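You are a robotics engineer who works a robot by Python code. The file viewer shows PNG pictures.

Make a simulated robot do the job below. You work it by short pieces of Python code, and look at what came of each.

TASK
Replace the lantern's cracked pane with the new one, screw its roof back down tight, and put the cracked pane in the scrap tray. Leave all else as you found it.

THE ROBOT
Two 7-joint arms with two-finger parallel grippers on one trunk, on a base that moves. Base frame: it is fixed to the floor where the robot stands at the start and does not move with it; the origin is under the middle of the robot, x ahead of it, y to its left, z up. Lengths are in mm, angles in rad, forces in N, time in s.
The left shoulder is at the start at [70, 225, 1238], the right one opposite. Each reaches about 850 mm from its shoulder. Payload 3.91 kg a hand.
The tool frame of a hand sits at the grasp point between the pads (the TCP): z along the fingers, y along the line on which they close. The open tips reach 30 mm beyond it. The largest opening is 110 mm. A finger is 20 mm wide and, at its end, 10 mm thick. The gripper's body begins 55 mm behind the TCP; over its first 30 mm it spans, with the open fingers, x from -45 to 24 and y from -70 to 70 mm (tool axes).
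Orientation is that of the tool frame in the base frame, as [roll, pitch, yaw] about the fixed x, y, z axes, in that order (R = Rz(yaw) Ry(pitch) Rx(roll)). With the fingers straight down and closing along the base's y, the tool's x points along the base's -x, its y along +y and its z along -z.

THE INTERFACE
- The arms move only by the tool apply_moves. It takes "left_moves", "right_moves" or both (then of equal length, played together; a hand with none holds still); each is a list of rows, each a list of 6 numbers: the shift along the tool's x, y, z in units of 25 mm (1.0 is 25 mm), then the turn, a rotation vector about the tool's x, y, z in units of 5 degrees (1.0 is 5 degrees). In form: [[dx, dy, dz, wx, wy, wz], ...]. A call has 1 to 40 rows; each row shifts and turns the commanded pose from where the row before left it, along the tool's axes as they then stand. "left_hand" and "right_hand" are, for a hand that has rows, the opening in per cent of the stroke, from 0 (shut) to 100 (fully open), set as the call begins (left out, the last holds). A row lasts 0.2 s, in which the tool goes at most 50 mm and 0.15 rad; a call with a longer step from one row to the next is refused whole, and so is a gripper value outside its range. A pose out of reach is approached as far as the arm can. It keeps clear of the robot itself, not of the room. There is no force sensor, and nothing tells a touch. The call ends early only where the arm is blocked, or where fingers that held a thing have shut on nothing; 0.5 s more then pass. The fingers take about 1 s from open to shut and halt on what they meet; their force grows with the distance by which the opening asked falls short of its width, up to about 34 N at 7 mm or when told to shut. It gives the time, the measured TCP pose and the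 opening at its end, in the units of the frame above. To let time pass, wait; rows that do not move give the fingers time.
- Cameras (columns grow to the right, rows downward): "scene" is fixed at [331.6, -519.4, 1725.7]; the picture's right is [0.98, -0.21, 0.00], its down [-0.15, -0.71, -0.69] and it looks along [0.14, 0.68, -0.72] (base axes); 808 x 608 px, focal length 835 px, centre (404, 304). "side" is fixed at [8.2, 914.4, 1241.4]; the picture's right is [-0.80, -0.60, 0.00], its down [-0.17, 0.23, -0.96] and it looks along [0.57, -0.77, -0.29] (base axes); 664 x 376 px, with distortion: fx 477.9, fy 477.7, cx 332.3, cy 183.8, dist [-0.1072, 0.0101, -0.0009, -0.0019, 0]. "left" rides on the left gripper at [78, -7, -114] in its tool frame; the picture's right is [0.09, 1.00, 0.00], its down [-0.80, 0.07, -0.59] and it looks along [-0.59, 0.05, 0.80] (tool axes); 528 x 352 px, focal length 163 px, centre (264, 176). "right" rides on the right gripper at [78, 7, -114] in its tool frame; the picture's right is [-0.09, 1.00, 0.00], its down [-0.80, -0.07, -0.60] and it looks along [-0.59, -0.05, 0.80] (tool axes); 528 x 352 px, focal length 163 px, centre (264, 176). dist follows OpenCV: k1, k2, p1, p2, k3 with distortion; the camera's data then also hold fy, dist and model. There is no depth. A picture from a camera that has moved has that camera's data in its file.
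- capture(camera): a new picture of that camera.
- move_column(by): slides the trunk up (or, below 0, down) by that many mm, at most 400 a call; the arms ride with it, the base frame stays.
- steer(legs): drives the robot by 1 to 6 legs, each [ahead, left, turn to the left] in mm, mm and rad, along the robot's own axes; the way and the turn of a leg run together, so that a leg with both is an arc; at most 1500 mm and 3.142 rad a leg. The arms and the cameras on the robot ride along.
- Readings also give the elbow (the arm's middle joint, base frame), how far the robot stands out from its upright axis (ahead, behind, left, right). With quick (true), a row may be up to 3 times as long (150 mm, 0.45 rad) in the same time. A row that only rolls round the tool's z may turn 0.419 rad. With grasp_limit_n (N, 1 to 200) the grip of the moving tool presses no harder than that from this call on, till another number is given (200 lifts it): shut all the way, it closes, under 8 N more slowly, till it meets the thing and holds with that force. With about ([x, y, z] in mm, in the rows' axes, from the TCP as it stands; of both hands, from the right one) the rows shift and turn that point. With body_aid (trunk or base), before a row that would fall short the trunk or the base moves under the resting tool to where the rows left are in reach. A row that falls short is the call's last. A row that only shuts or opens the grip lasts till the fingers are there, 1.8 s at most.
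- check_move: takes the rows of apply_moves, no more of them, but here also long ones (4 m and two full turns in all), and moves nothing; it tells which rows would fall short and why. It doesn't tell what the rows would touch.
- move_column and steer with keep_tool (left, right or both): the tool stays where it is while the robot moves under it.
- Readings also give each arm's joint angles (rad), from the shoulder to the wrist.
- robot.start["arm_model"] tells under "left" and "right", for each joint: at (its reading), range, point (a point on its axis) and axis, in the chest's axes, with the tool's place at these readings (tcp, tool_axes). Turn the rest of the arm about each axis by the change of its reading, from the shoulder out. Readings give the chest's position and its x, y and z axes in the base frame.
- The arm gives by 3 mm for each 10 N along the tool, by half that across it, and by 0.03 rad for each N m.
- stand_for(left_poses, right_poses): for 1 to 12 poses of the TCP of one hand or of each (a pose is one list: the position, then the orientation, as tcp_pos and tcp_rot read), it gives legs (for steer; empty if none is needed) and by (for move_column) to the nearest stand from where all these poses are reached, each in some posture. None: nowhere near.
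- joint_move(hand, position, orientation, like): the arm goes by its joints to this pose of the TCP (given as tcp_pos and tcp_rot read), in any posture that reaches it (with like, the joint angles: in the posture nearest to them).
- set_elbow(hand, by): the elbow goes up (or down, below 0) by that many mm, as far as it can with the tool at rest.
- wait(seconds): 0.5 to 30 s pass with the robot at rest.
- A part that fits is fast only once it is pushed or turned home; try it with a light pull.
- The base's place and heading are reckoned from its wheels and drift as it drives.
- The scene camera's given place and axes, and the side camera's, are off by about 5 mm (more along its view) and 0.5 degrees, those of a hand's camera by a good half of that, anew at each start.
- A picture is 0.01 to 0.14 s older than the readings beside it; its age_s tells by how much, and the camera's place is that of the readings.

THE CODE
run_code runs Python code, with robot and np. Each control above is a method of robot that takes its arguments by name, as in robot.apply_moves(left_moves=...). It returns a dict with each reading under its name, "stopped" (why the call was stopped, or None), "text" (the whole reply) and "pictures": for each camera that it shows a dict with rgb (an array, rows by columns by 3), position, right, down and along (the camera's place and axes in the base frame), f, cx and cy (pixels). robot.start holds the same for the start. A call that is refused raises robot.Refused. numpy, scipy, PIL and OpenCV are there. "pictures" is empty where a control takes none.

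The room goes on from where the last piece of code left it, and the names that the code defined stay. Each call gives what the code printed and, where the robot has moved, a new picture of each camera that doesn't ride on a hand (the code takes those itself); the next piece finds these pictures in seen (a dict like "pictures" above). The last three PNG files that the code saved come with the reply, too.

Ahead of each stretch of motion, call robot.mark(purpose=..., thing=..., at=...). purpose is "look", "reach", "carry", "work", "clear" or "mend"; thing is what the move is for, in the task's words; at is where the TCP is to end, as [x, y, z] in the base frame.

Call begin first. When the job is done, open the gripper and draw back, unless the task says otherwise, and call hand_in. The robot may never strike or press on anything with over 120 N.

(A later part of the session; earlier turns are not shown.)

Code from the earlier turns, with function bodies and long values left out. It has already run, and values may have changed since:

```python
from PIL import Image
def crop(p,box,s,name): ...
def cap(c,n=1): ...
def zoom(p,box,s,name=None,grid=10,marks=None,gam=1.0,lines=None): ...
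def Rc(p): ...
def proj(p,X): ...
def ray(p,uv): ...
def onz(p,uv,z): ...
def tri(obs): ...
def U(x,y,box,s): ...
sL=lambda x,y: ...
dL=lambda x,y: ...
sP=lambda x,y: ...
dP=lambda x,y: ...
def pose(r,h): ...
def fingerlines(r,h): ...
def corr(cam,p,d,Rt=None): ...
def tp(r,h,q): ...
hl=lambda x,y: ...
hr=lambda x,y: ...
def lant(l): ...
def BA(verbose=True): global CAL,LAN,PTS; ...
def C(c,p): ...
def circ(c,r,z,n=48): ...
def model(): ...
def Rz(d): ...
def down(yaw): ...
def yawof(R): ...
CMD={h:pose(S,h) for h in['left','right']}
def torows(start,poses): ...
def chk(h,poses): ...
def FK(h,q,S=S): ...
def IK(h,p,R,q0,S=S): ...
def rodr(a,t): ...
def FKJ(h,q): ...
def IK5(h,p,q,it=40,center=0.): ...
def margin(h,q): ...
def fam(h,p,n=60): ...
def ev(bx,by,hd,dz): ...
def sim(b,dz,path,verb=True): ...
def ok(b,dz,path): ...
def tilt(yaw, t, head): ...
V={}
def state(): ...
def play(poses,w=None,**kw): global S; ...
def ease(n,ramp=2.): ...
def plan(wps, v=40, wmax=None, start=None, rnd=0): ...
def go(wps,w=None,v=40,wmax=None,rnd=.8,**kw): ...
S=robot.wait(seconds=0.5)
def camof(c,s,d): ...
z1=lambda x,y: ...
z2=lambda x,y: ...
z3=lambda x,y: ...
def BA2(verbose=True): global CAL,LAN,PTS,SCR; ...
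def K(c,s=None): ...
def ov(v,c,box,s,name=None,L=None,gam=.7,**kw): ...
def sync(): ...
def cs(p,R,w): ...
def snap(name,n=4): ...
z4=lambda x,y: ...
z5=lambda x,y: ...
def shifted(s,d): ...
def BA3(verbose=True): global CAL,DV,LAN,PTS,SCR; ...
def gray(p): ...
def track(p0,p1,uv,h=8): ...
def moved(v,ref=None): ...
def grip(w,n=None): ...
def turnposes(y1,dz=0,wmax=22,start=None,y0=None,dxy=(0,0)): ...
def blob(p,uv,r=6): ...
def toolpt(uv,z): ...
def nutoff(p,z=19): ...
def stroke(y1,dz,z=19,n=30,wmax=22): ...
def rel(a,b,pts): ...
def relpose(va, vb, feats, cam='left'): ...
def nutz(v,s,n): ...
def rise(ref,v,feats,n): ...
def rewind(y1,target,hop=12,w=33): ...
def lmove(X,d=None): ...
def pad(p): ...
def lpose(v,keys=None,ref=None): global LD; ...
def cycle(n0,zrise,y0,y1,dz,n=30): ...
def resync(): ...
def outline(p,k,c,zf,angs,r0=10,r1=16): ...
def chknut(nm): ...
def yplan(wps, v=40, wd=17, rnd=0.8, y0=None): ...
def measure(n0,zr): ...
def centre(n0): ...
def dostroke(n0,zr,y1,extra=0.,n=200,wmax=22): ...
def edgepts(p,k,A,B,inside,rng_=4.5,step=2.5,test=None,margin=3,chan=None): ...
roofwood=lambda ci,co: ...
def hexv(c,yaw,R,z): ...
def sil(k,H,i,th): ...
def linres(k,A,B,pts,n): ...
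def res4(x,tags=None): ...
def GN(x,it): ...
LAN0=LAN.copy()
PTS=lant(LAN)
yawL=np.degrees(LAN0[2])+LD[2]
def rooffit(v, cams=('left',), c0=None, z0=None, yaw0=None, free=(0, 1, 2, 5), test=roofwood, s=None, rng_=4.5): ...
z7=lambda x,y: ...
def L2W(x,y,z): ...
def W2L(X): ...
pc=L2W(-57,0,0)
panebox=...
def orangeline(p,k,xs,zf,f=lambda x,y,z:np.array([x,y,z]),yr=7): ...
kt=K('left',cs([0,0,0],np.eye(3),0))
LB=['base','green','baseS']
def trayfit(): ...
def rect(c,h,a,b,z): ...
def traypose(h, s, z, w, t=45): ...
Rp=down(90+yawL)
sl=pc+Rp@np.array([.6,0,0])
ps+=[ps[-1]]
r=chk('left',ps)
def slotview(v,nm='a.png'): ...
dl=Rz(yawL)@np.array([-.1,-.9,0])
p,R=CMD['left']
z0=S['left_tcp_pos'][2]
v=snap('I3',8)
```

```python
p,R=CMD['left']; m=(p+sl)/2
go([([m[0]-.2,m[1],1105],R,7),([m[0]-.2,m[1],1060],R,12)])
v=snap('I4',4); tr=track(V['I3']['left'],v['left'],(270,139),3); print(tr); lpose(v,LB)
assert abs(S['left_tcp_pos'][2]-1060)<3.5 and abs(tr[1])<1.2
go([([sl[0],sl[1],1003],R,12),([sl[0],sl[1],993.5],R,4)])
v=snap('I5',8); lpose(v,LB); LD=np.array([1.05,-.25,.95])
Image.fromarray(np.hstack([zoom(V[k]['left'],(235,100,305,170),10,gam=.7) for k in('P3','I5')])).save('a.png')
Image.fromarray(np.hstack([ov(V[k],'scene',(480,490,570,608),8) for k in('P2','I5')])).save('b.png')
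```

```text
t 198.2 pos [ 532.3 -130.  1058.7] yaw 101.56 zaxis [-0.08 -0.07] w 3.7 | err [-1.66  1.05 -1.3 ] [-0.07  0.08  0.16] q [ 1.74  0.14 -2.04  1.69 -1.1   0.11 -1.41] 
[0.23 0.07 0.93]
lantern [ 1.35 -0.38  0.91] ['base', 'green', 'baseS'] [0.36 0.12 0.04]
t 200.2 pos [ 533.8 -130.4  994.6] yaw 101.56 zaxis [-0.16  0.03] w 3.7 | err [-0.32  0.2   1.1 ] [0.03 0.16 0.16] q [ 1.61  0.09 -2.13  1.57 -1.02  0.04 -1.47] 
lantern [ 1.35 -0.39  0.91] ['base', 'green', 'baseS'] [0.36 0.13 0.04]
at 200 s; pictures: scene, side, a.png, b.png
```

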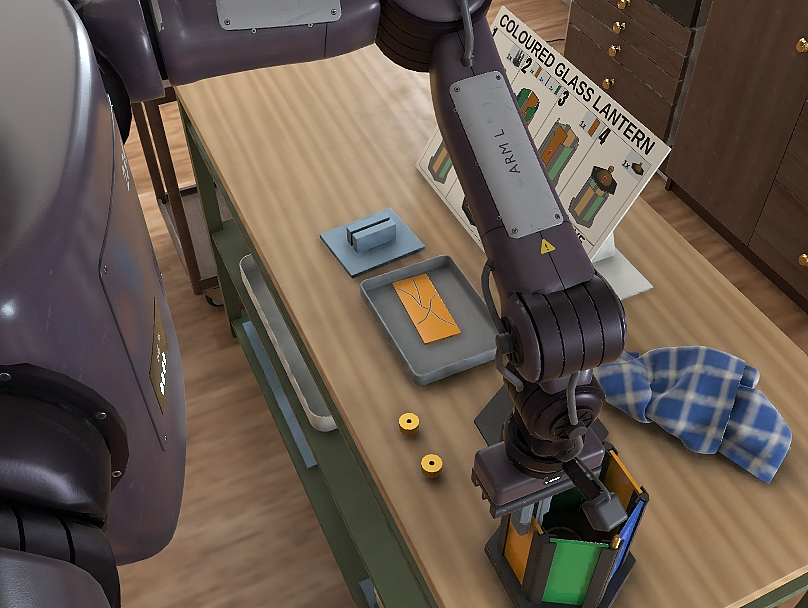

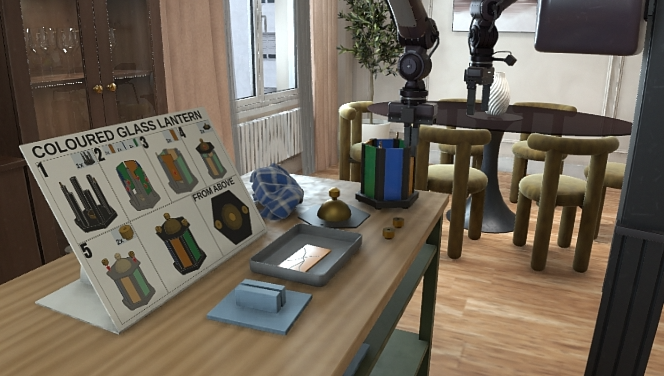

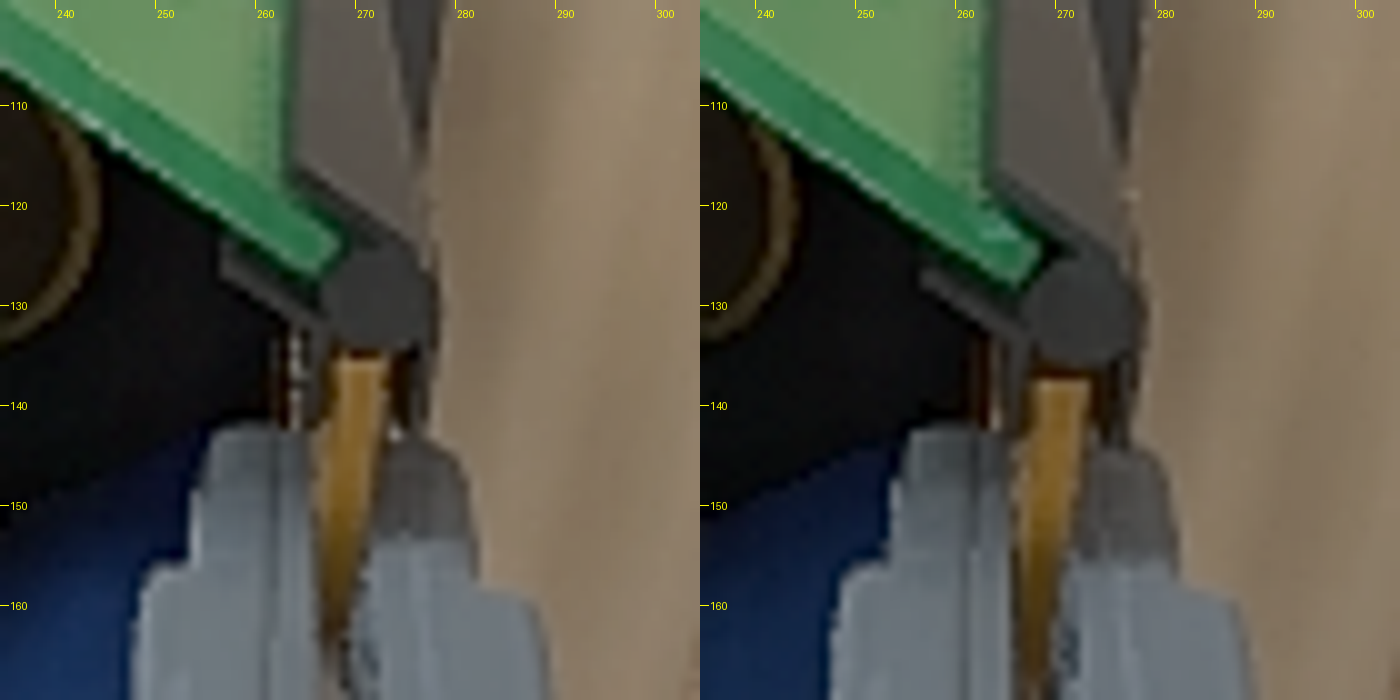

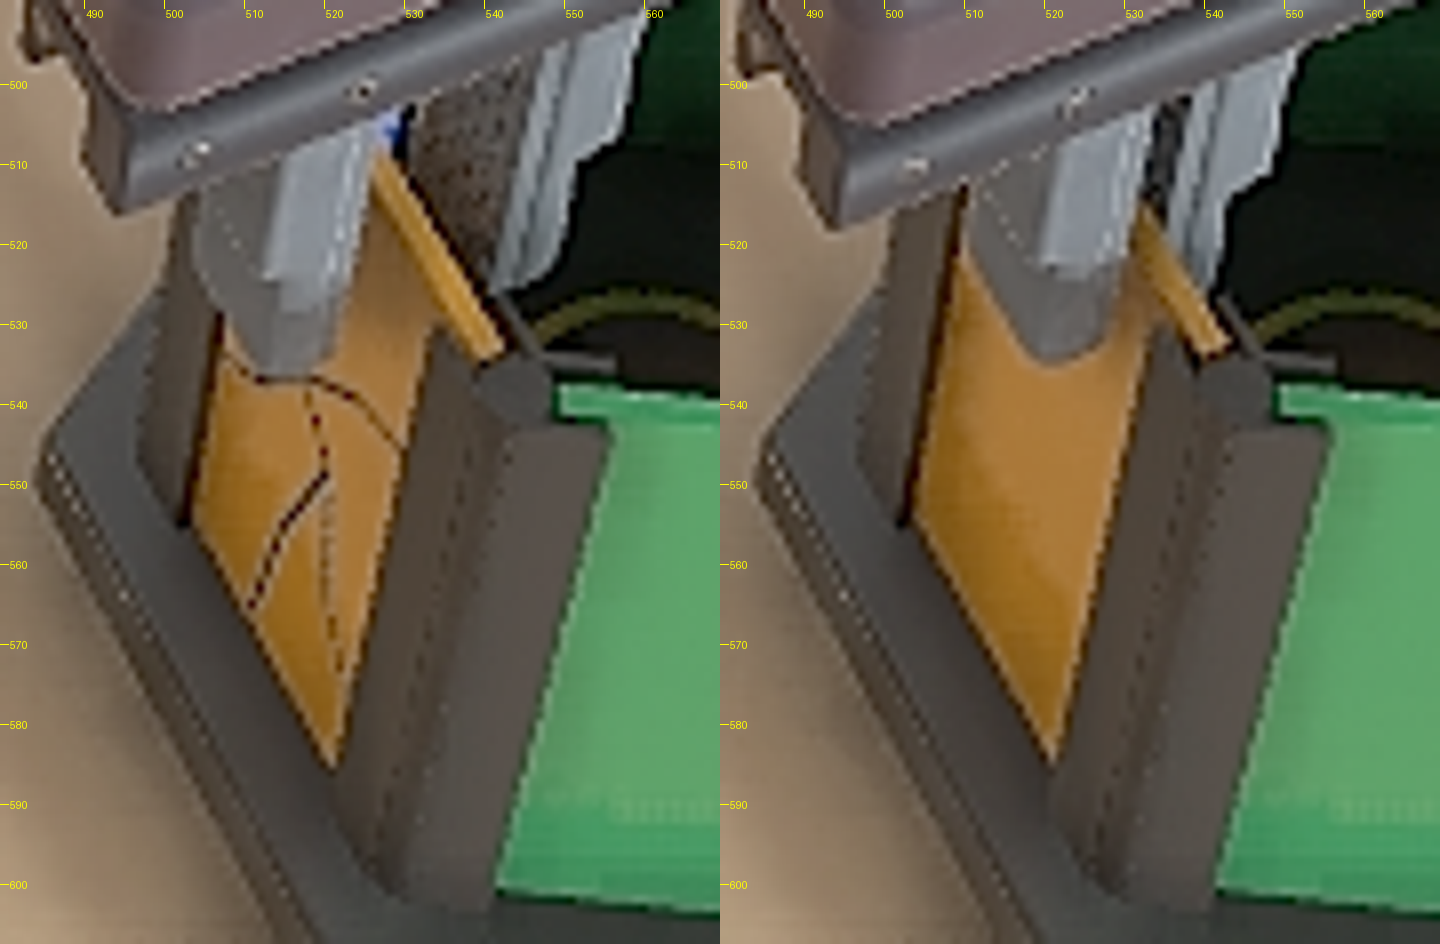

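```python
p,R=CMD['left']; play([(p+[0,0,-1.5],R)]*2)
v=snap('I6',4); print(track(V['I5']['scene'],v['scene'],(494,514),5))
robot.mark(purpose='clear',thing="the new pane, in the lantern",at=[534,-130,1060])
play([CMD['left']],36)
robot.mark(purpose='reach',thing="the lantern's roof, by its knob",at=[628.6,60.5,919])
rc=np.array([628.7,60.5])
ps=yplan([([sl[0],sl[1],1030],101.4,16),([sl[0]+5,sl[1]+10,1072],108),([rc[0]-6,rc[1]-8,1068],165),([rc[0],rc[1],975],190),([rc[0],rc[1],945],191.5,16)],wd=8); ps+=[ps[-1]]
r=chk('left',ps)
if 'every' in r['text']:
    play(ps); v=snap('R1',8); x=rooffit(v,c0=rc,z0=844.5,yaw0=11.5); print(x[:3]-S['left_tcp_pos']); lpose(v,LB); LD=np.array([1.05,-.25,.95])
    Image.fromarray(np.hstack([ov(V[k],'scene',(490,465,570,595),8) for k in('Rput','R1')])).save('b.png')
```

```text
t 200.7 pos [ 533.8 -130.4  994.6] yaw 101.56 zaxis [-0.16  0.03] w 3.7 | err [-0.32  0.2   2.6 ] [0.03 0.16 0.16] q [ 1.61  0.09 -2.13  1.57 -1.02  0.04 -1.47] 
[-0.02  0.02  1.  ]
t 201.7 pos [ 534.5 -129.8  991.6] yaw 101.56 zaxis [-0.17  0.08] w 35.8 | err [ 0.38  0.8  -0.4 ] [0.08 0.17 0.16] q [ 1.61  0.09 -2.13  1.56 -1.01  0.04 -1.47] 
every row is in reach
t 205.6 pos [628.2  62.1 946.7] yaw 191.23 zaxis [0.18 0.  ] w 35.8 | err [-0.5  1.6  1.7] [ 0.   -0.18 -0.27] q [ 1.44  0.49 -2.06  1.32 -1.01  0.02 -0.52] 
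roof ('left',) [628.75  60.96 845.21   0.     0.    11.49] edges [(0, 14), (1, 13), (2, 12), (3, 21), (4, 4), (5, 17)] res 0.06
[   0.55   -1.14 -101.49]
lantern [ 1.32 -0.36  0.93] ['base', 'green', 'baseS'] [0.35 0.14 0.04]
at 206 s; pictures: scene, side, b.png
```

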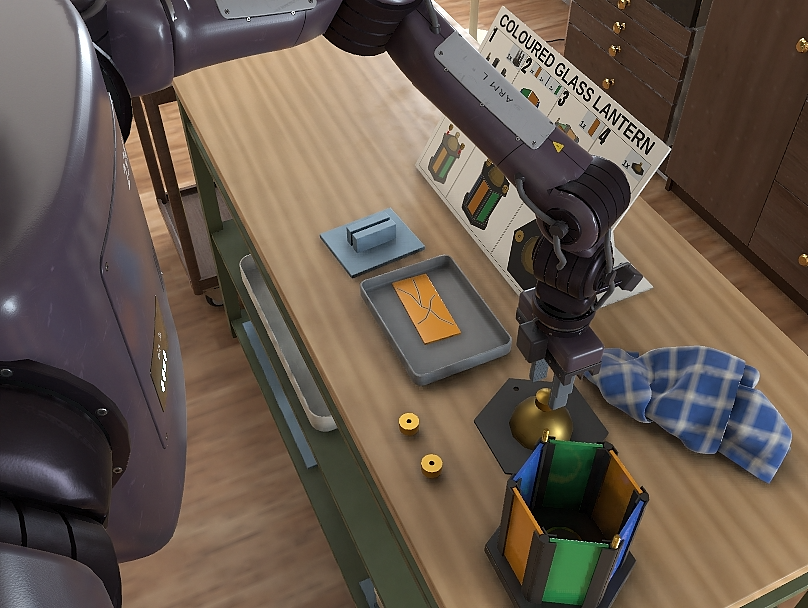

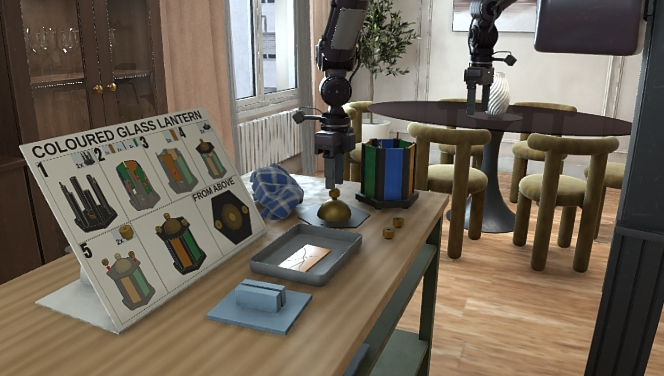

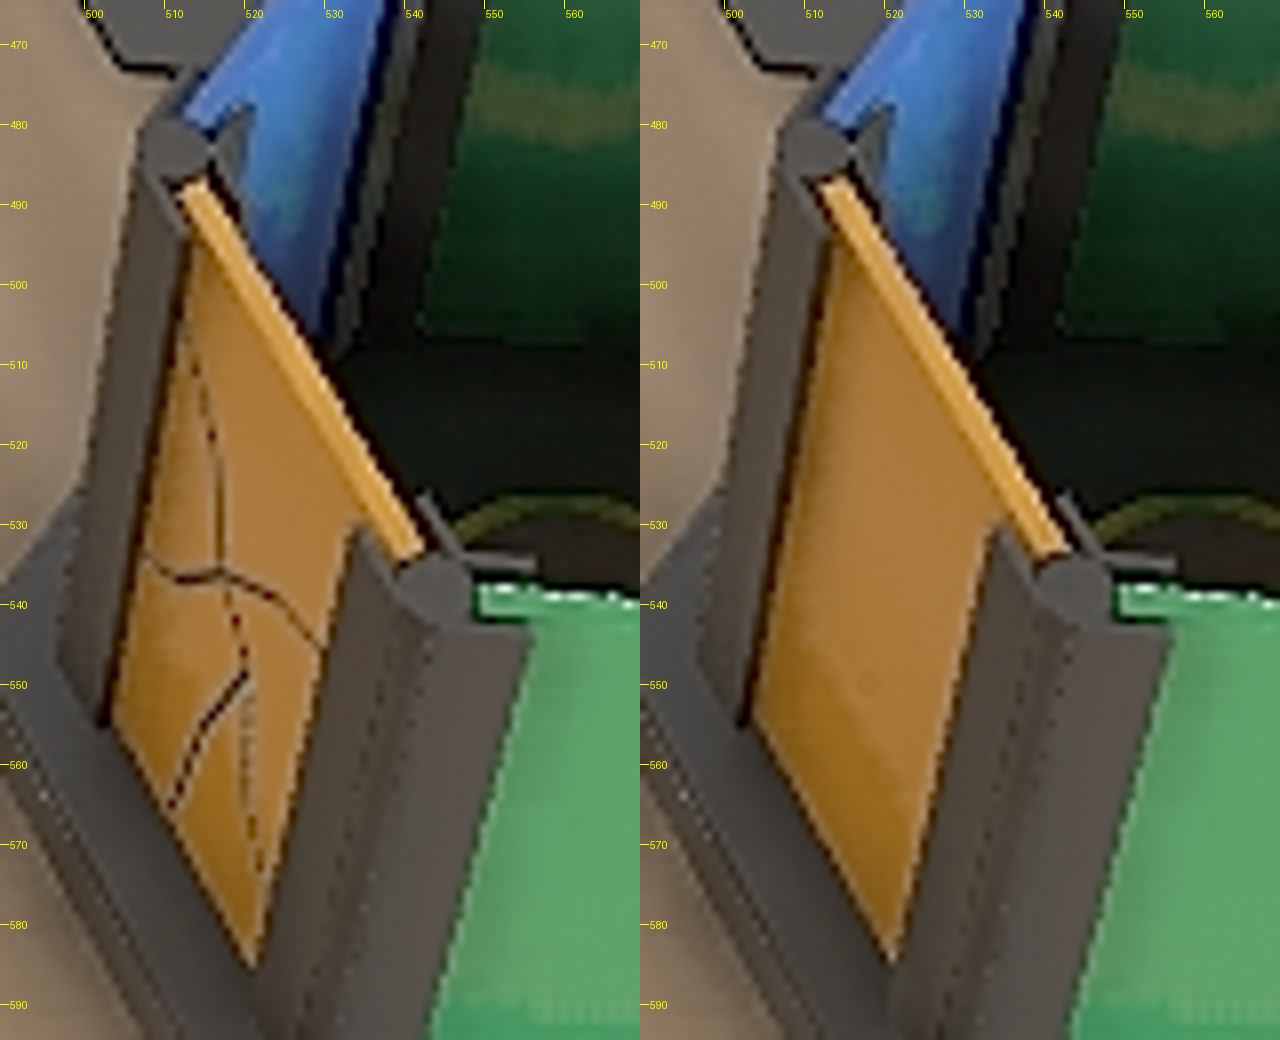

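```python
p,R=CMD['left']; go([([p[0]+.3,p[1]-.7,918.8],191.5)],v=12)
v=snap('R2',4); x=rooffit(v,c0=rc,z0=844.5,yaw0=11.5); o=x[:2]-S['left_tcp_pos'][:2]; print(o)
if np.hypot(*o)>2: play([(CMD['left'][0]+np.r_[o,0],CMD['left'][1])]*2)
grip(0,200)
v=snap('R3',4); x=rooffit(v,c0=rc,z0=844.5,yaw0=11.5); ro=x[:3]-S['left_tcp_pos']; ry=x[5]-(yawof(pose(S,'left')[1])%360-180); print(ro,ry)
kn=lmove(PTS['knob']); tgt=np.r_[kn[:2],1016.5]-ro; ty=180+11.45-ry
robot.mark(purpose='carry',thing="the lantern's roof, back onto its studs",at=list(tgt-[0,0,20]))
p,R=CMD['left']
ps=yplan([(p+[0,0,15],191.5,10),([p[0],p[1],1060],191.5),([p[0],p[1],1120],191.5,30),([tgt[0],tgt[1],1120],ty),(tgt,ty,10)],wd=7.5,rnd=.6); ps+=[ps[-1]]
r=chk('left',ps)
def roofalign(v):
    xl=rooffit(v,z0=v['R']['left_tcp_pos'][2]+ro[2],free=(0,1,2,3,4,5)); xl=rooffit(v,z0=v['R']['left_tcp_pos'][2]+ro[2])
    xs=rooffit(v,('scene',),z0=xl[2],free=(0,1,5)); return xl,xs
if 'every' in r['text']:
    play(ps); v=snap('R4',8); roofalign(v); roofalign(V['K5']); print(kn)
    Image.fromarray(np.hstack([ov(V[k],'left',(175,45,345,190),5) for k in('K5','R4')])).save('a.png')
    Image.fromarray(np.hstack([ov(V[k],'scene',(485,400,675,570),4.5) for k in('K5','R4')])).save('b.png')
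    print([track(V['K5']['left'],v['left'],uv,7) for uv in[(190.5,134.5),(213,129.5),(318,139)]])
    print([track(V['K5']['scene'],v['scene'],uv,6) for uv in[(547,425),(618.5,532),(494,469),(670,485)]])
```

```text
t 206.9 pos [628.6  61.3 917.5] yaw 191.23 zaxis [0.23 0.01] w 35.8 | err [-0.4  1.5 -1.3] [ 0.01 -0.23 -0.27] q [ 1.38  0.45 -2.07  1.24 -0.96  0.02 -0.55] 
roof ('left',) [628.08  61.12 843.33   0.     0.    11.54] edges [(0, 16), (1, 13), (2, 10), (3, 24), (4, 4), (5, 20)] res 0.05
[-0.52 -0.18]
t 207.6 pos [628.9  60.9 917.8] yaw 191.69 zaxis [0.14 0.18] w 25.3 | err [-0.1  1.1 -1. ] [ 0.18 -0.14  0.19] q [ 1.38  0.45 -2.07  1.23 -0.96  0.02 -0.54] 
roof ('left',) [628.13  60.66 843.31   0.     0.    11.47] edges [(0, 19), (1, 10), (2, 12), (3, 23), (5, 20)] res 0.05
[ -0.77  -0.24 -74.49] -0.21398818236270145
every row is in reach
t 211.6 pos [ 591.9 -117.  1091.1] yaw 191.69 zaxis [-0.   -0.27] w 25.3 | err [1.26 1.48 0.11] [-0.27  0.    0.02] q [ 1.77  0.15 -2.    1.52 -1.18  0.21 -0.01] 
roof ('left',) [ 590.94 -117.85 1016.59   -0.32    0.24   11.45] edges [(0, 9), (1, 10), (2, 13), (3, 24), (4, 17), (5, 25)] res 0.07
roof ('left',) [ 590.88 -117.94 1016.73    0.      0.     11.47] edges [(0, 9), (1, 9), (2, 13), (3, 24), (4, 16), (5, 25)] res 0.09
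roof ('scene',) [ 590.07 -118.73 1016.73    0.      0.     11.33] edges [(0, 22), (1, 8), (3, 24), (4, 17), (5, 7)] res 0.14
roof ('left',) [ 589.08 -117.93 1017.23    0.11    0.08   11.41] edges [(0, 8), (1, 9), (2, 14), (3, 24), (4, 16), (5, 25)] res 0.06
roof ('left',) [ 589.04 -117.89 1017.23    0.      0.     11.42] edges [(0, 9), (1, 9), (2, 14), (3, 24), (4, 15), (5, 25)] res 0.07
roof ('scene',) [ 590.25 -118.35 1017.23    0.      0.     11.49] edges [(0, 22), (1, 8), (3, 24), (4, 17), (5, 8)] res 0.04
[ 589.87 -118.72 1058.59]
[array([-0.58,  0.62,  0.96]), array([-0.93, -7.49,  0.11]), array([0.33, 0.48, 0.94])]
[array([0.11, 0.68, 0.92]), array([-0.04,  0.22,  0.96]), array([0.21, 0.47, 0.98]), array([-0.16,  0.58,  0.98])]
at 212 s; pictures: scene, side, a.png, b.png
```

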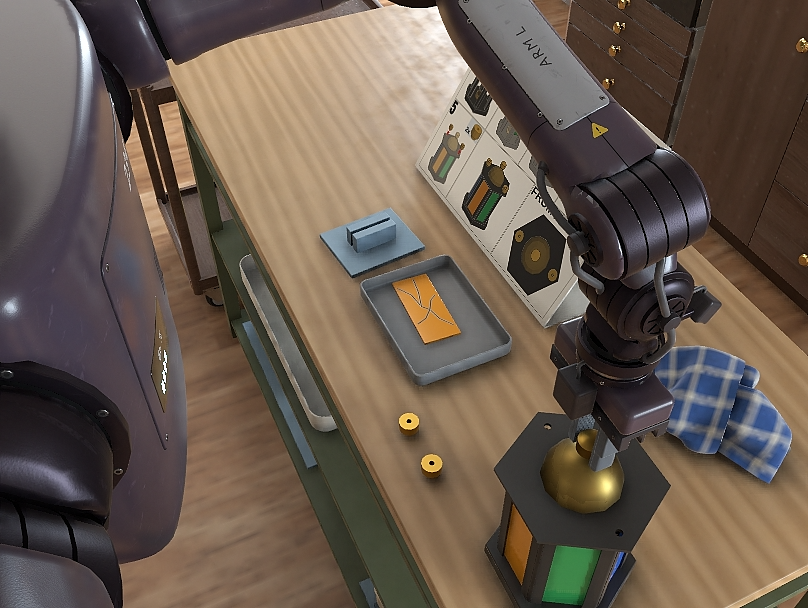

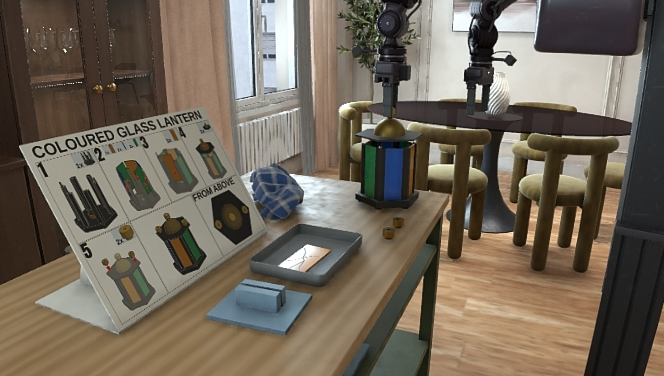

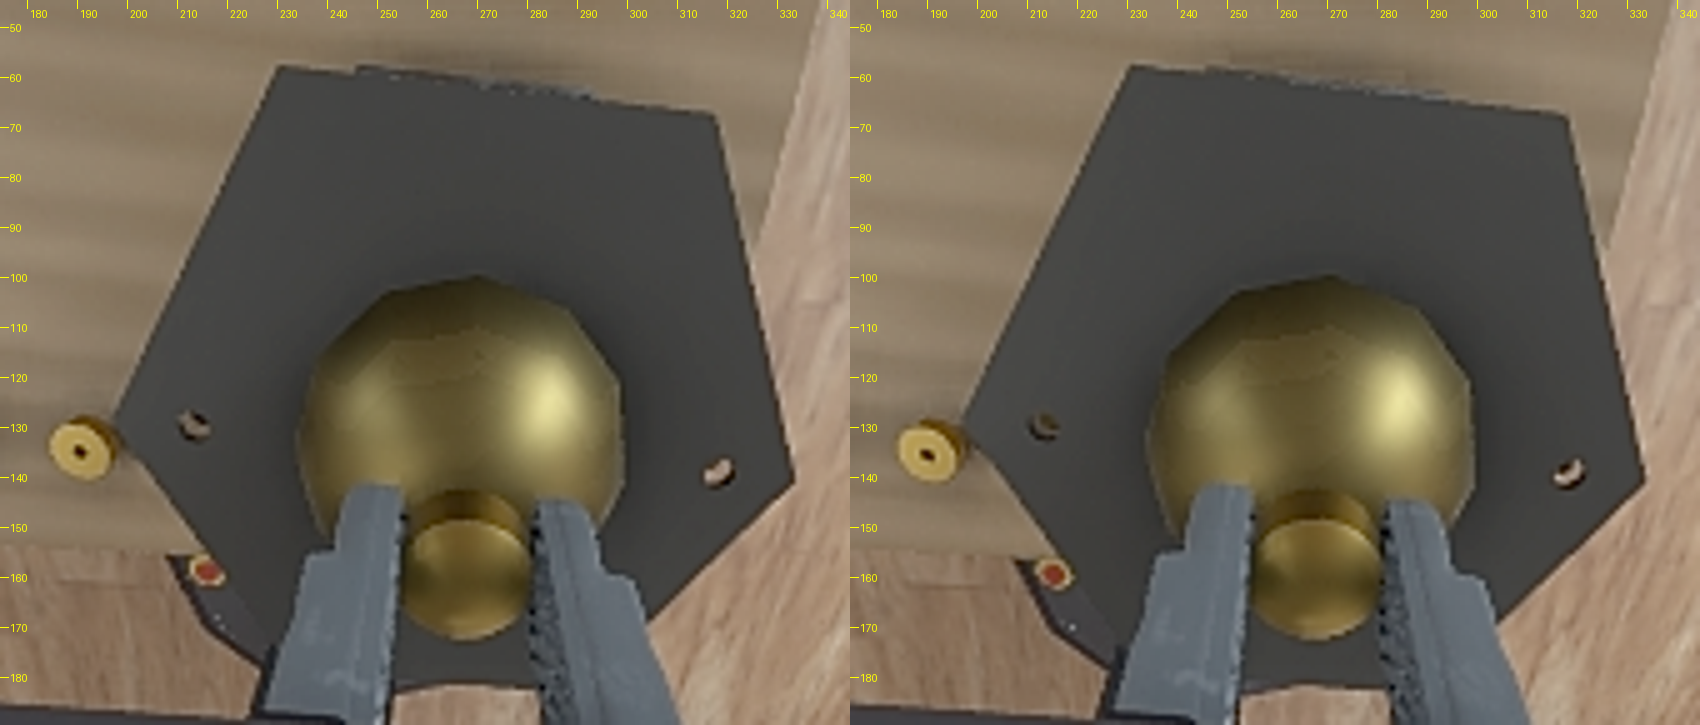

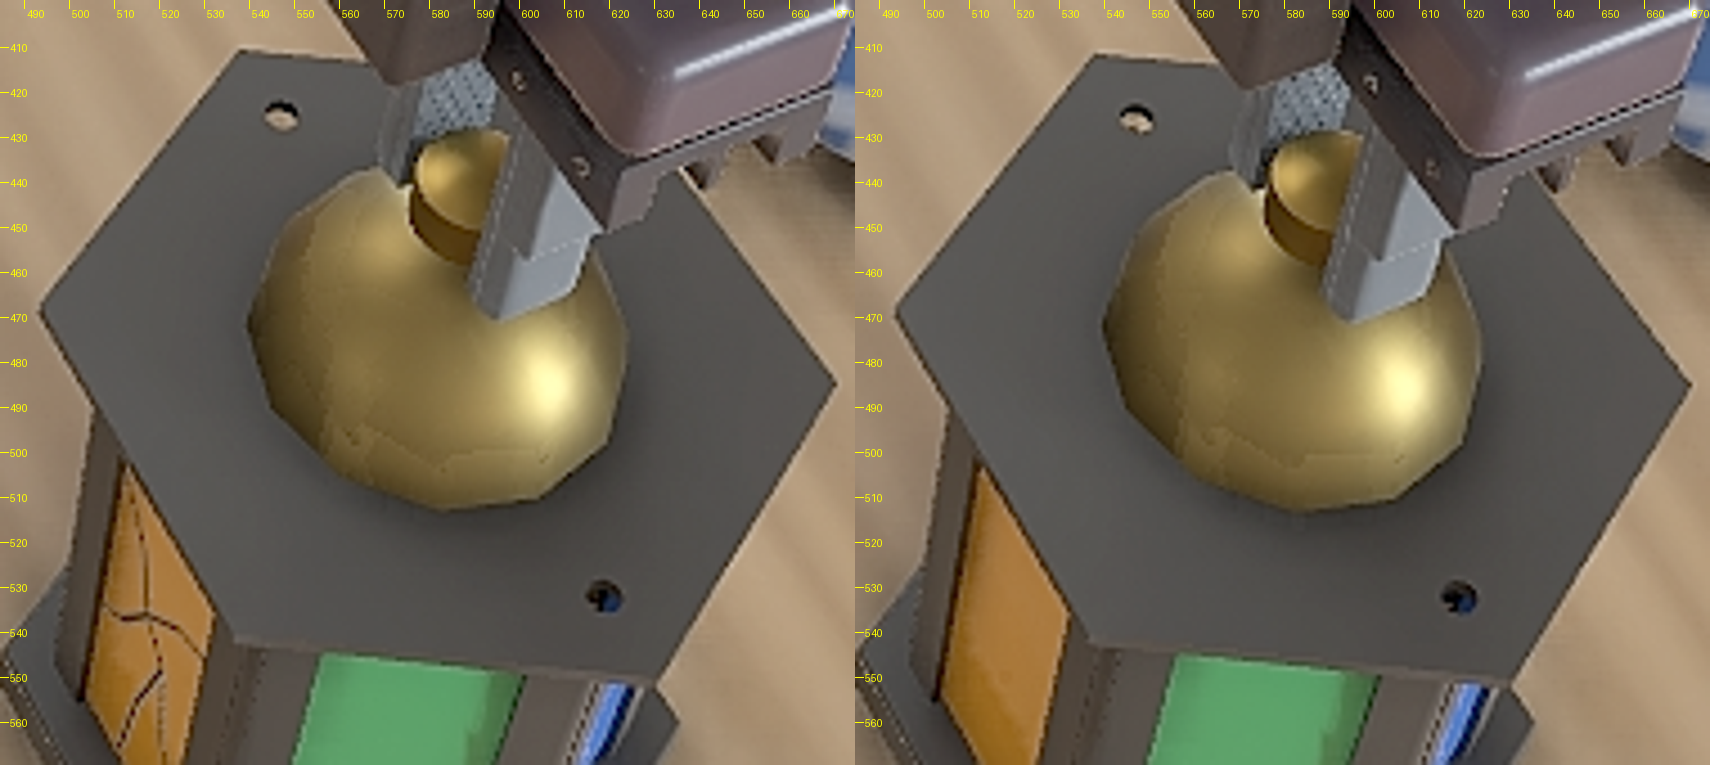

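```python
p,R=CMD['left']; play([(p+[-.15,0,-z],R) for z in(1.5,4,6.5,9,10.5,10.5)])
v=snap('R5',6); x=rooffit(v,z0=S['left_tcp_pos'][2]+ro[2],free=(0,1,2,3,4,5))
if x[2]<1008.5 and np.abs(x[3:5]).max()<1:
    p,R=CMD['left']; play([(p+[0,0,-z],R) for z in(3,7,10,12,12)])
    v=snap('R6',6); roofalign(v)
lpose(v,LB); LD=np.array([1.05,-.25,.95])
Image.fromarray(np.hstack([ov(q,'scene',(485,400,675,580),4.5) for q in(V['K3'],v)])).save('b.png')
```

```text
t 212.8 pos [ 591.3 -118.3 1081.6] yaw 191.69 zaxis [-0.   -0.27] w 25.3 | err [0.81 0.18 1.11] [-0.27  0.    0.02] q [ 1.75  0.15 -2.01  1.5  -1.16  0.2  -0.02] 
roof ('left',) [ 590.41 -119.14 1007.05   -0.36    0.33   11.42] edges [(0, 8), (1, 9), (2, 13), (3, 24), (4, 24), (5, 25)] res 0.08
t 213.9 pos [ 590.4 -117.  1071.1] yaw 191.75 zaxis [0.18 0.  ] w 25.3 | err [-0.09  1.48  2.61] [ 0.   -0.18  0.08] q [ 1.73  0.14 -2.02  1.49 -1.15  0.18 -0.02] 
roof ('left',) [ 589.66 -117.47  996.61    0.01    0.03   11.54] edges [(0, 10), (1, 6), (2, 13), (3, 24), (4, 21), (5, 25)] res 0.08
roof ('left',) [ 589.66 -117.46  996.61    0.      0.     11.54] edges [(0, 10), (1, 6), (2, 13), (3, 24), (4, 20), (5, 25)] res 0.07
roof ('scene',) [ 590.59 -118.28  996.61    0.      0.     11.43] edges [(0, 22), (1, 8), (3, 22), (4, 17), (5, 7)] res 0.08
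lantern [ 1.38 -0.49  0.82] ['base', 'green', 'baseS'] [0.43 0.12 0.06]
at 214 s; pictures: scene, side, b.png
```

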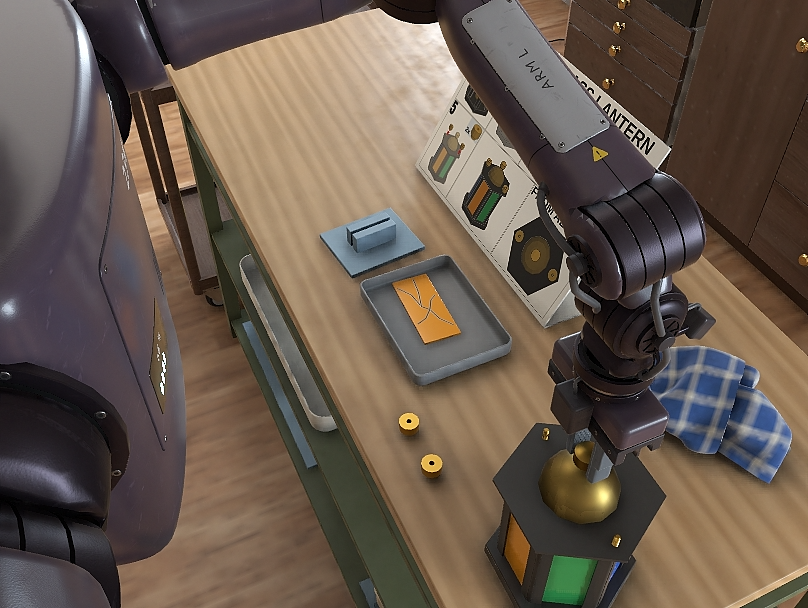

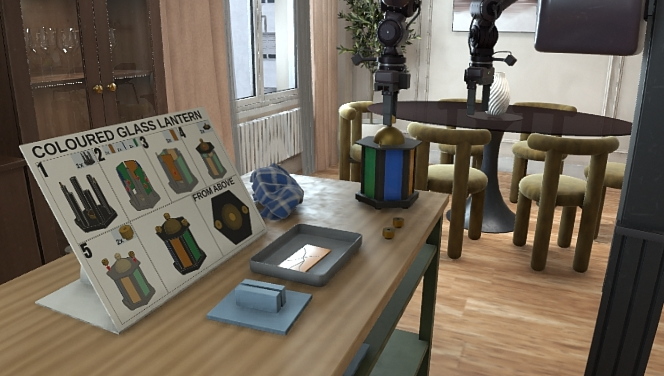

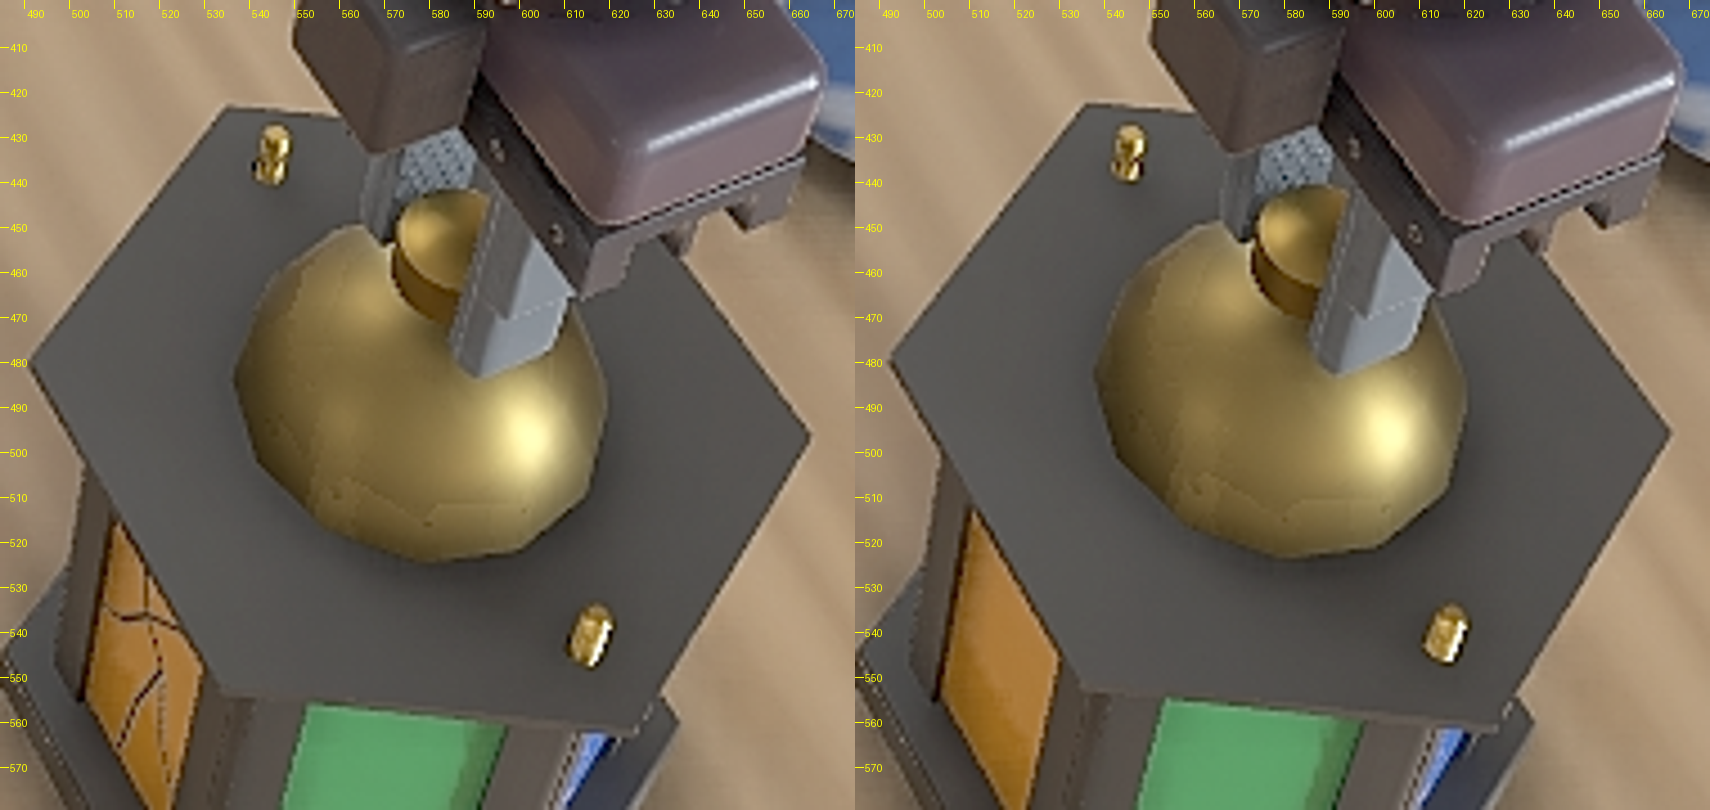

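```python
robot.mark(purpose='clear',thing="the lantern's roof",at=[590,-118,1115])
grip(36)
v=snap('R7',6); roofS=rooffit(v,('scene',),free=(0,1,5))
tA=onz(K('scene'),blob(v['scene'],(409,421),5),859); tB=onz(K('scene'),blob(v['scene'],(431.5,463),5),859); print(tA,tB)
robot.mark(purpose='reach',thing="a nut for the lantern's roof",at=list(tB+[0,0,18]))
p,R=CMD['left']
ps=yplan([(p+[0,0,45],195,20),([520,-50,1112],235),([tB[0],tB[1]-5,1065],270),(tB+[0,0,70],325),(tB+[0,0,40],330,16)],wd=12); ps+=[ps[-1]]
r=chk('left',ps)
def seenut(v,ztop):
    s=v['R']; zt=s['left_tcp_pos'][2]-ztop; uv=proj(kt,[0,0,zt]); uv=blob(v['left'],blob(v['left'],uv,7)); o=toolpt(uv,zt); print('nut',uv,o); return o
if 'every' in r['text']:
    play(ps,quick=True); v=snap('C1',4); o=seenut(v,858.6); p,R=CMD['left']
    assert np.abs(o[:2]).max()<4
    go([(p+R@np.array([o[0]*.8,o[1]*.8,o[2]-18]),R)],v=10)
    v=snap('C2',6); o=seenut(v,858.6)
    ov(v,'left',(220,110,320,200),8,'a.png')
```

```text
t 214.7 pos [ 590.7 -117.  1068. ] yaw 191.75 zaxis [0.05 0.04] w 36.2 | err [ 0.21  1.48 -0.49] [ 0.04 -0.05  0.08] q [ 1.72  0.14 -2.03  1.49 -1.15  0.18 -0.02] 
roof ('scene',) [ 590.72 -117.95  996.17    0.      0.     11.44] edges [(0, 22), (1, 9), (3, 22), (4, 16), (5, 6)] res 0.06
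[462.7   92.68 859.  ] [476.64  26.29 859.  ]
every row is in reach
t 218.5 pos [478.2  26.2 898.7] yaw 329.83 zaxis [ 0.08 -0.09] w 36.2 | err [ 1.56 -0.09 -0.3 ] [-0.09 -0.08 -0.17] q [ 1.25  0.63 -2.02  1.74 -0.96 -0.36  2.09] 
nut [266.6  146.77] [-0.21 -0.42 40.1 ]
t 219.7 pos [477.4  27.3 877.5] yaw 329.71 zaxis [ 0.03 -0.06] w 36.2 | err [0.78 1.38 0.6 ] [-0.06 -0.03 -0.29] q [ 1.2   0.6  -2.04  1.68 -0.92 -0.37  2.05] 
nut [267.23 157.11] [-0.57  0.01 18.9 ]
at 220 s; pictures: scene, side, a.png
```

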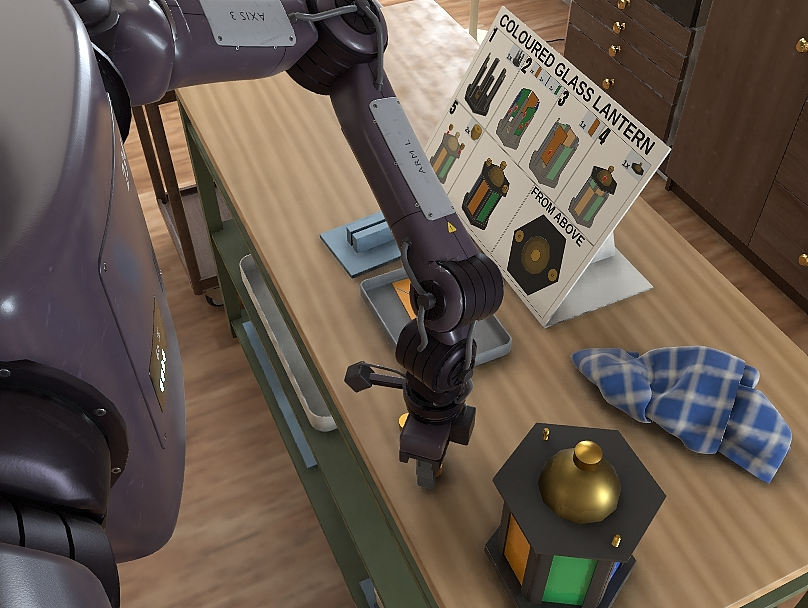

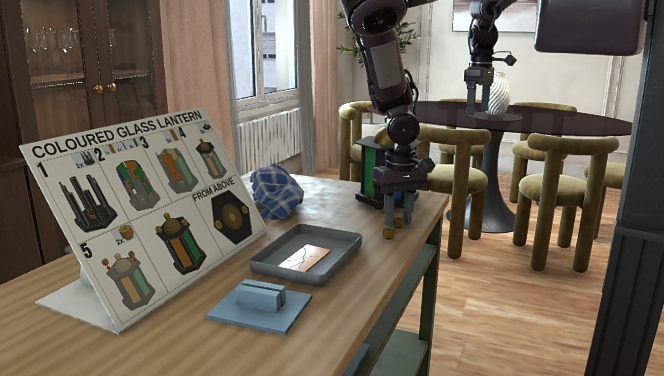

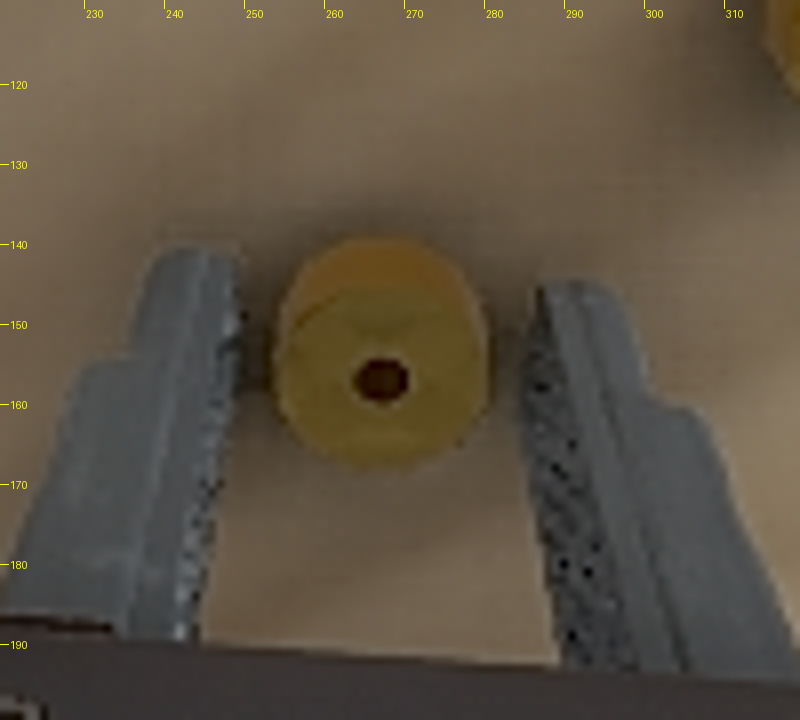

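```python
grip(0,200)
v=snap('C3',4); ob=seenut(v,858.8)
sB=L2W(0,-65.74,0); sA=L2W(0,65.74,0); print(sB,sA)
robot.mark(purpose='carry',thing="the first nut, onto its stud",at=[sB[0],sB[1],1038])
p,R=CMD['left']; t=sB-down(330)@np.r_[ob[:2],0]
ps=yplan([(p+[0,0,25],330,15),([476,15,1062],330),([520,-160,1087],330),([t[0],t[1],1078],330),([t[0],t[1],1051],330,10)],wd=7.5); ps+=[ps[-1]]
r=chk('left',ps)
def nutalign(v,stud,zt):
    xs=rooffit(v,('scene',),free=(0,1,5)); xl=rooffit(v)
    uv=blob(v['left'],blob(v['left'],(267.5,156.5),7)); o=toolpt(uv,zt); n=tp(v['R'],'left',o+[0,0,19.1])
    n=xs[:3]+Rz(xs[5]-xl[5])@(n-xl[:3]); e=n-np.r_[stud[:2],LAN0[3]]; print('blob',uv,'in tool',o,'nut bottom from stud axis / over roof',e); return e
if 'every' in r['text']:
    play(ps); v=snap('C4',8); e=nutalign(v,sB,ob[2])
    print('check on the old view'); nutalign(V['B14'],lmove(PTS['nutB'],[.99,-.58,.9]),19)
    Image.fromarray(np.hstack([ov(V[k],'scene',(575,495,665,580),8) for k in('B14','C4')])).save('b.png')
    print(track(V['Bput']['scene'],V['R7']['scene'],(616,538),5),track(V['Aput']['scene'],V['R7']['scene'],(616,538),5),track(V['Aput']['scene'],V['R7']['scene'],(545.5,431),5))
```

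```text
t 220.4 pos [477.6  27.5 877.9] yaw 330.23 zaxis [0.02 0.16] w 24.7 | err [0.98 1.58 1.  ] [ 0.16 -0.02  0.23] q [ 1.2   0.6  -2.03  1.67 -0.92 -0.37  2.06] 
nut [267.51 156.96] [-0.49  0.28 19.1 ]
[ 602.9  -183.15    0.  ] [576.84 -54.28   0.  ]
every row is in reach
t 224.1 pos [ 603.8 -181.9 1050.4] yaw 330.23 zaxis [0.02 0.16] w 24.3 | err [ 1.47  1.25 -0.6 ] [ 0.16 -0.02  0.23] q [ 1.61 -0.07 -1.96  1.2  -1.21  0.17  2.34] 
roof ('scene',) [ 590.66 -118.03  996.17    0.      0.     11.34] edges [(0, 22), (1, 8), (3, 9)] res 0.06
roof ('left',) [ 590.76 -118.26  997.13    0.      0.     11.49] edges [(0, 18), (1, 27), (2, 26), (4, 21), (5, 27)] res 0.04
blob [267.5  156.94] in tool [-0.47  0.26 19.1 ] nut bottom from stud axis / over roof [ 1.19  1.55 15.07]
check on the old view
roof ('scene',) [ 589.82 -119.11  996.17    0.      0.     11.43] edges [(0, 20), (1, 8), (3, 6), (5, 16)] res 0.06
roof ('left',) [ 590.07 -118.96  995.68    0.      0.     11.43] edges [(0, 6), (1, 25), (2, 25), (3, 4), (4, 22), (5, 20)] res 0.05
blob [267.52 156.24] in tool [ 0.36  0.19 19.  ] nut bottom from stud axis / over roof [-0.29  0.19 17.32]
[-0.15 -0.49  0.92] [-0.06  0.05  0.99] [ 0.01 -0.05  0.98]
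at 224 s; pictures: scene, side, b.png
```

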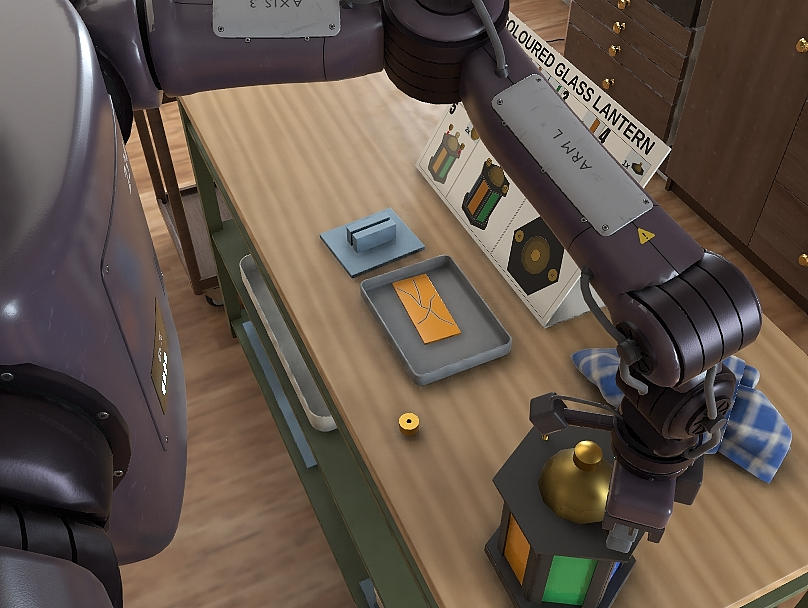

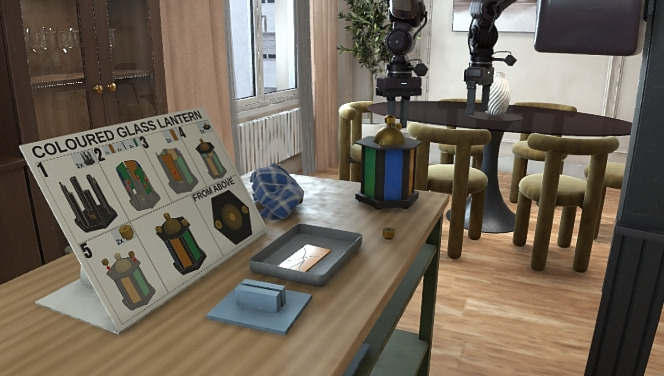

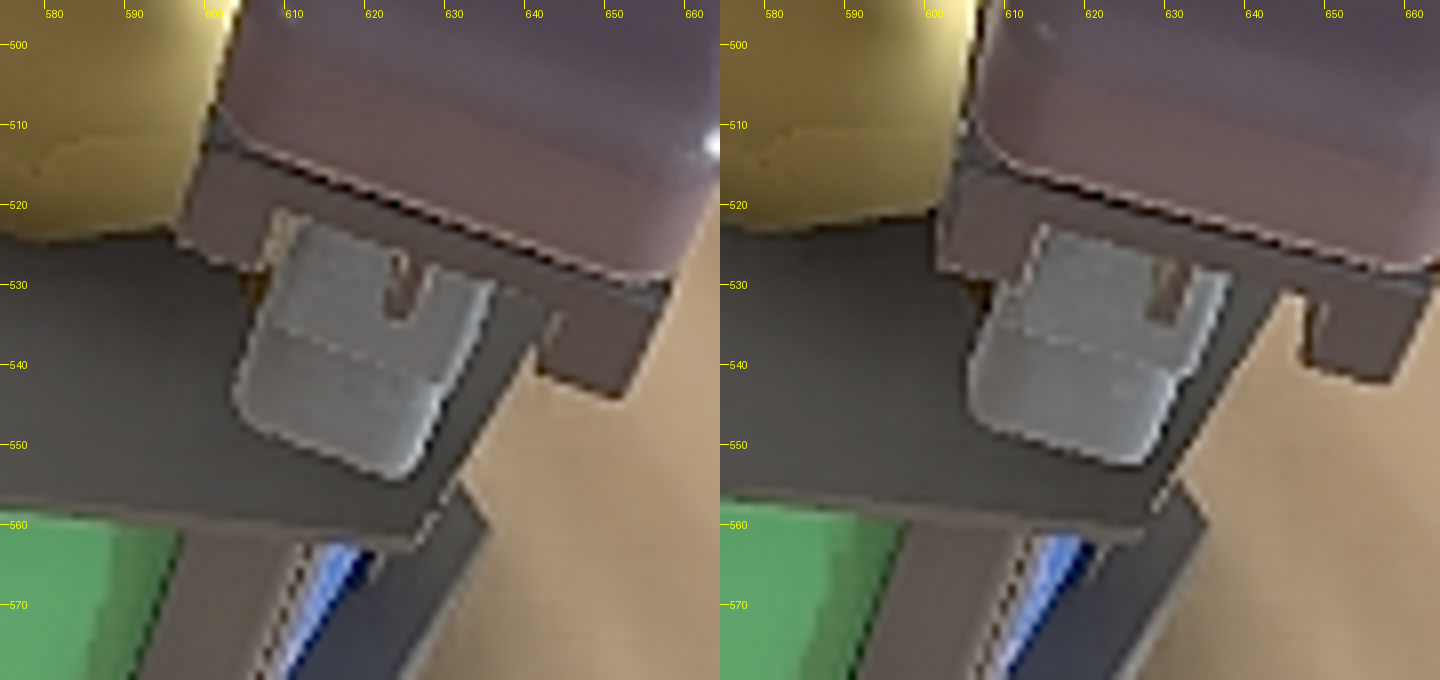

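```python
sB=np.array([602.8,-183.0,0]); p,R=CMD['left']; dl=np.array([-1.3,-1.4,0])
play([(p+dl+[0,0,-z],R) for z in(0,.3,1.8,3.5,5,5)])
v=snap('C5',6); e=nutalign(v,sB,ob[2])
```

```text
t 225.4 pos [ 601.8 -183.5 1047.7] yaw 330.23 zaxis [0.13 0.23] w 24.3 | err [0.77 1.05 1.7 ] [ 0.23 -0.13  0.23] q [ 1.62 -0.08 -1.99  1.21 -1.19  0.18  2.36] 
roof ('scene',) [ 590.64 -118.06  996.17    0.      0.     11.3 ] edges [(0, 20), (1, 9), (3, 7)] res 0.07
roof ('left',) [ 591.1  -117.17  997.      0.      0.     11.44] edges [(0, 19), (1, 28), (2, 25), (4, 18), (5, 25)] res 0.06
blob [267.49 156.93] in tool [-0.46  0.25 19.1 ] nut bottom from stud axis / over roof [-1.01 -1.28 12.5 ]
at 225 s; pictures: scene, side
```

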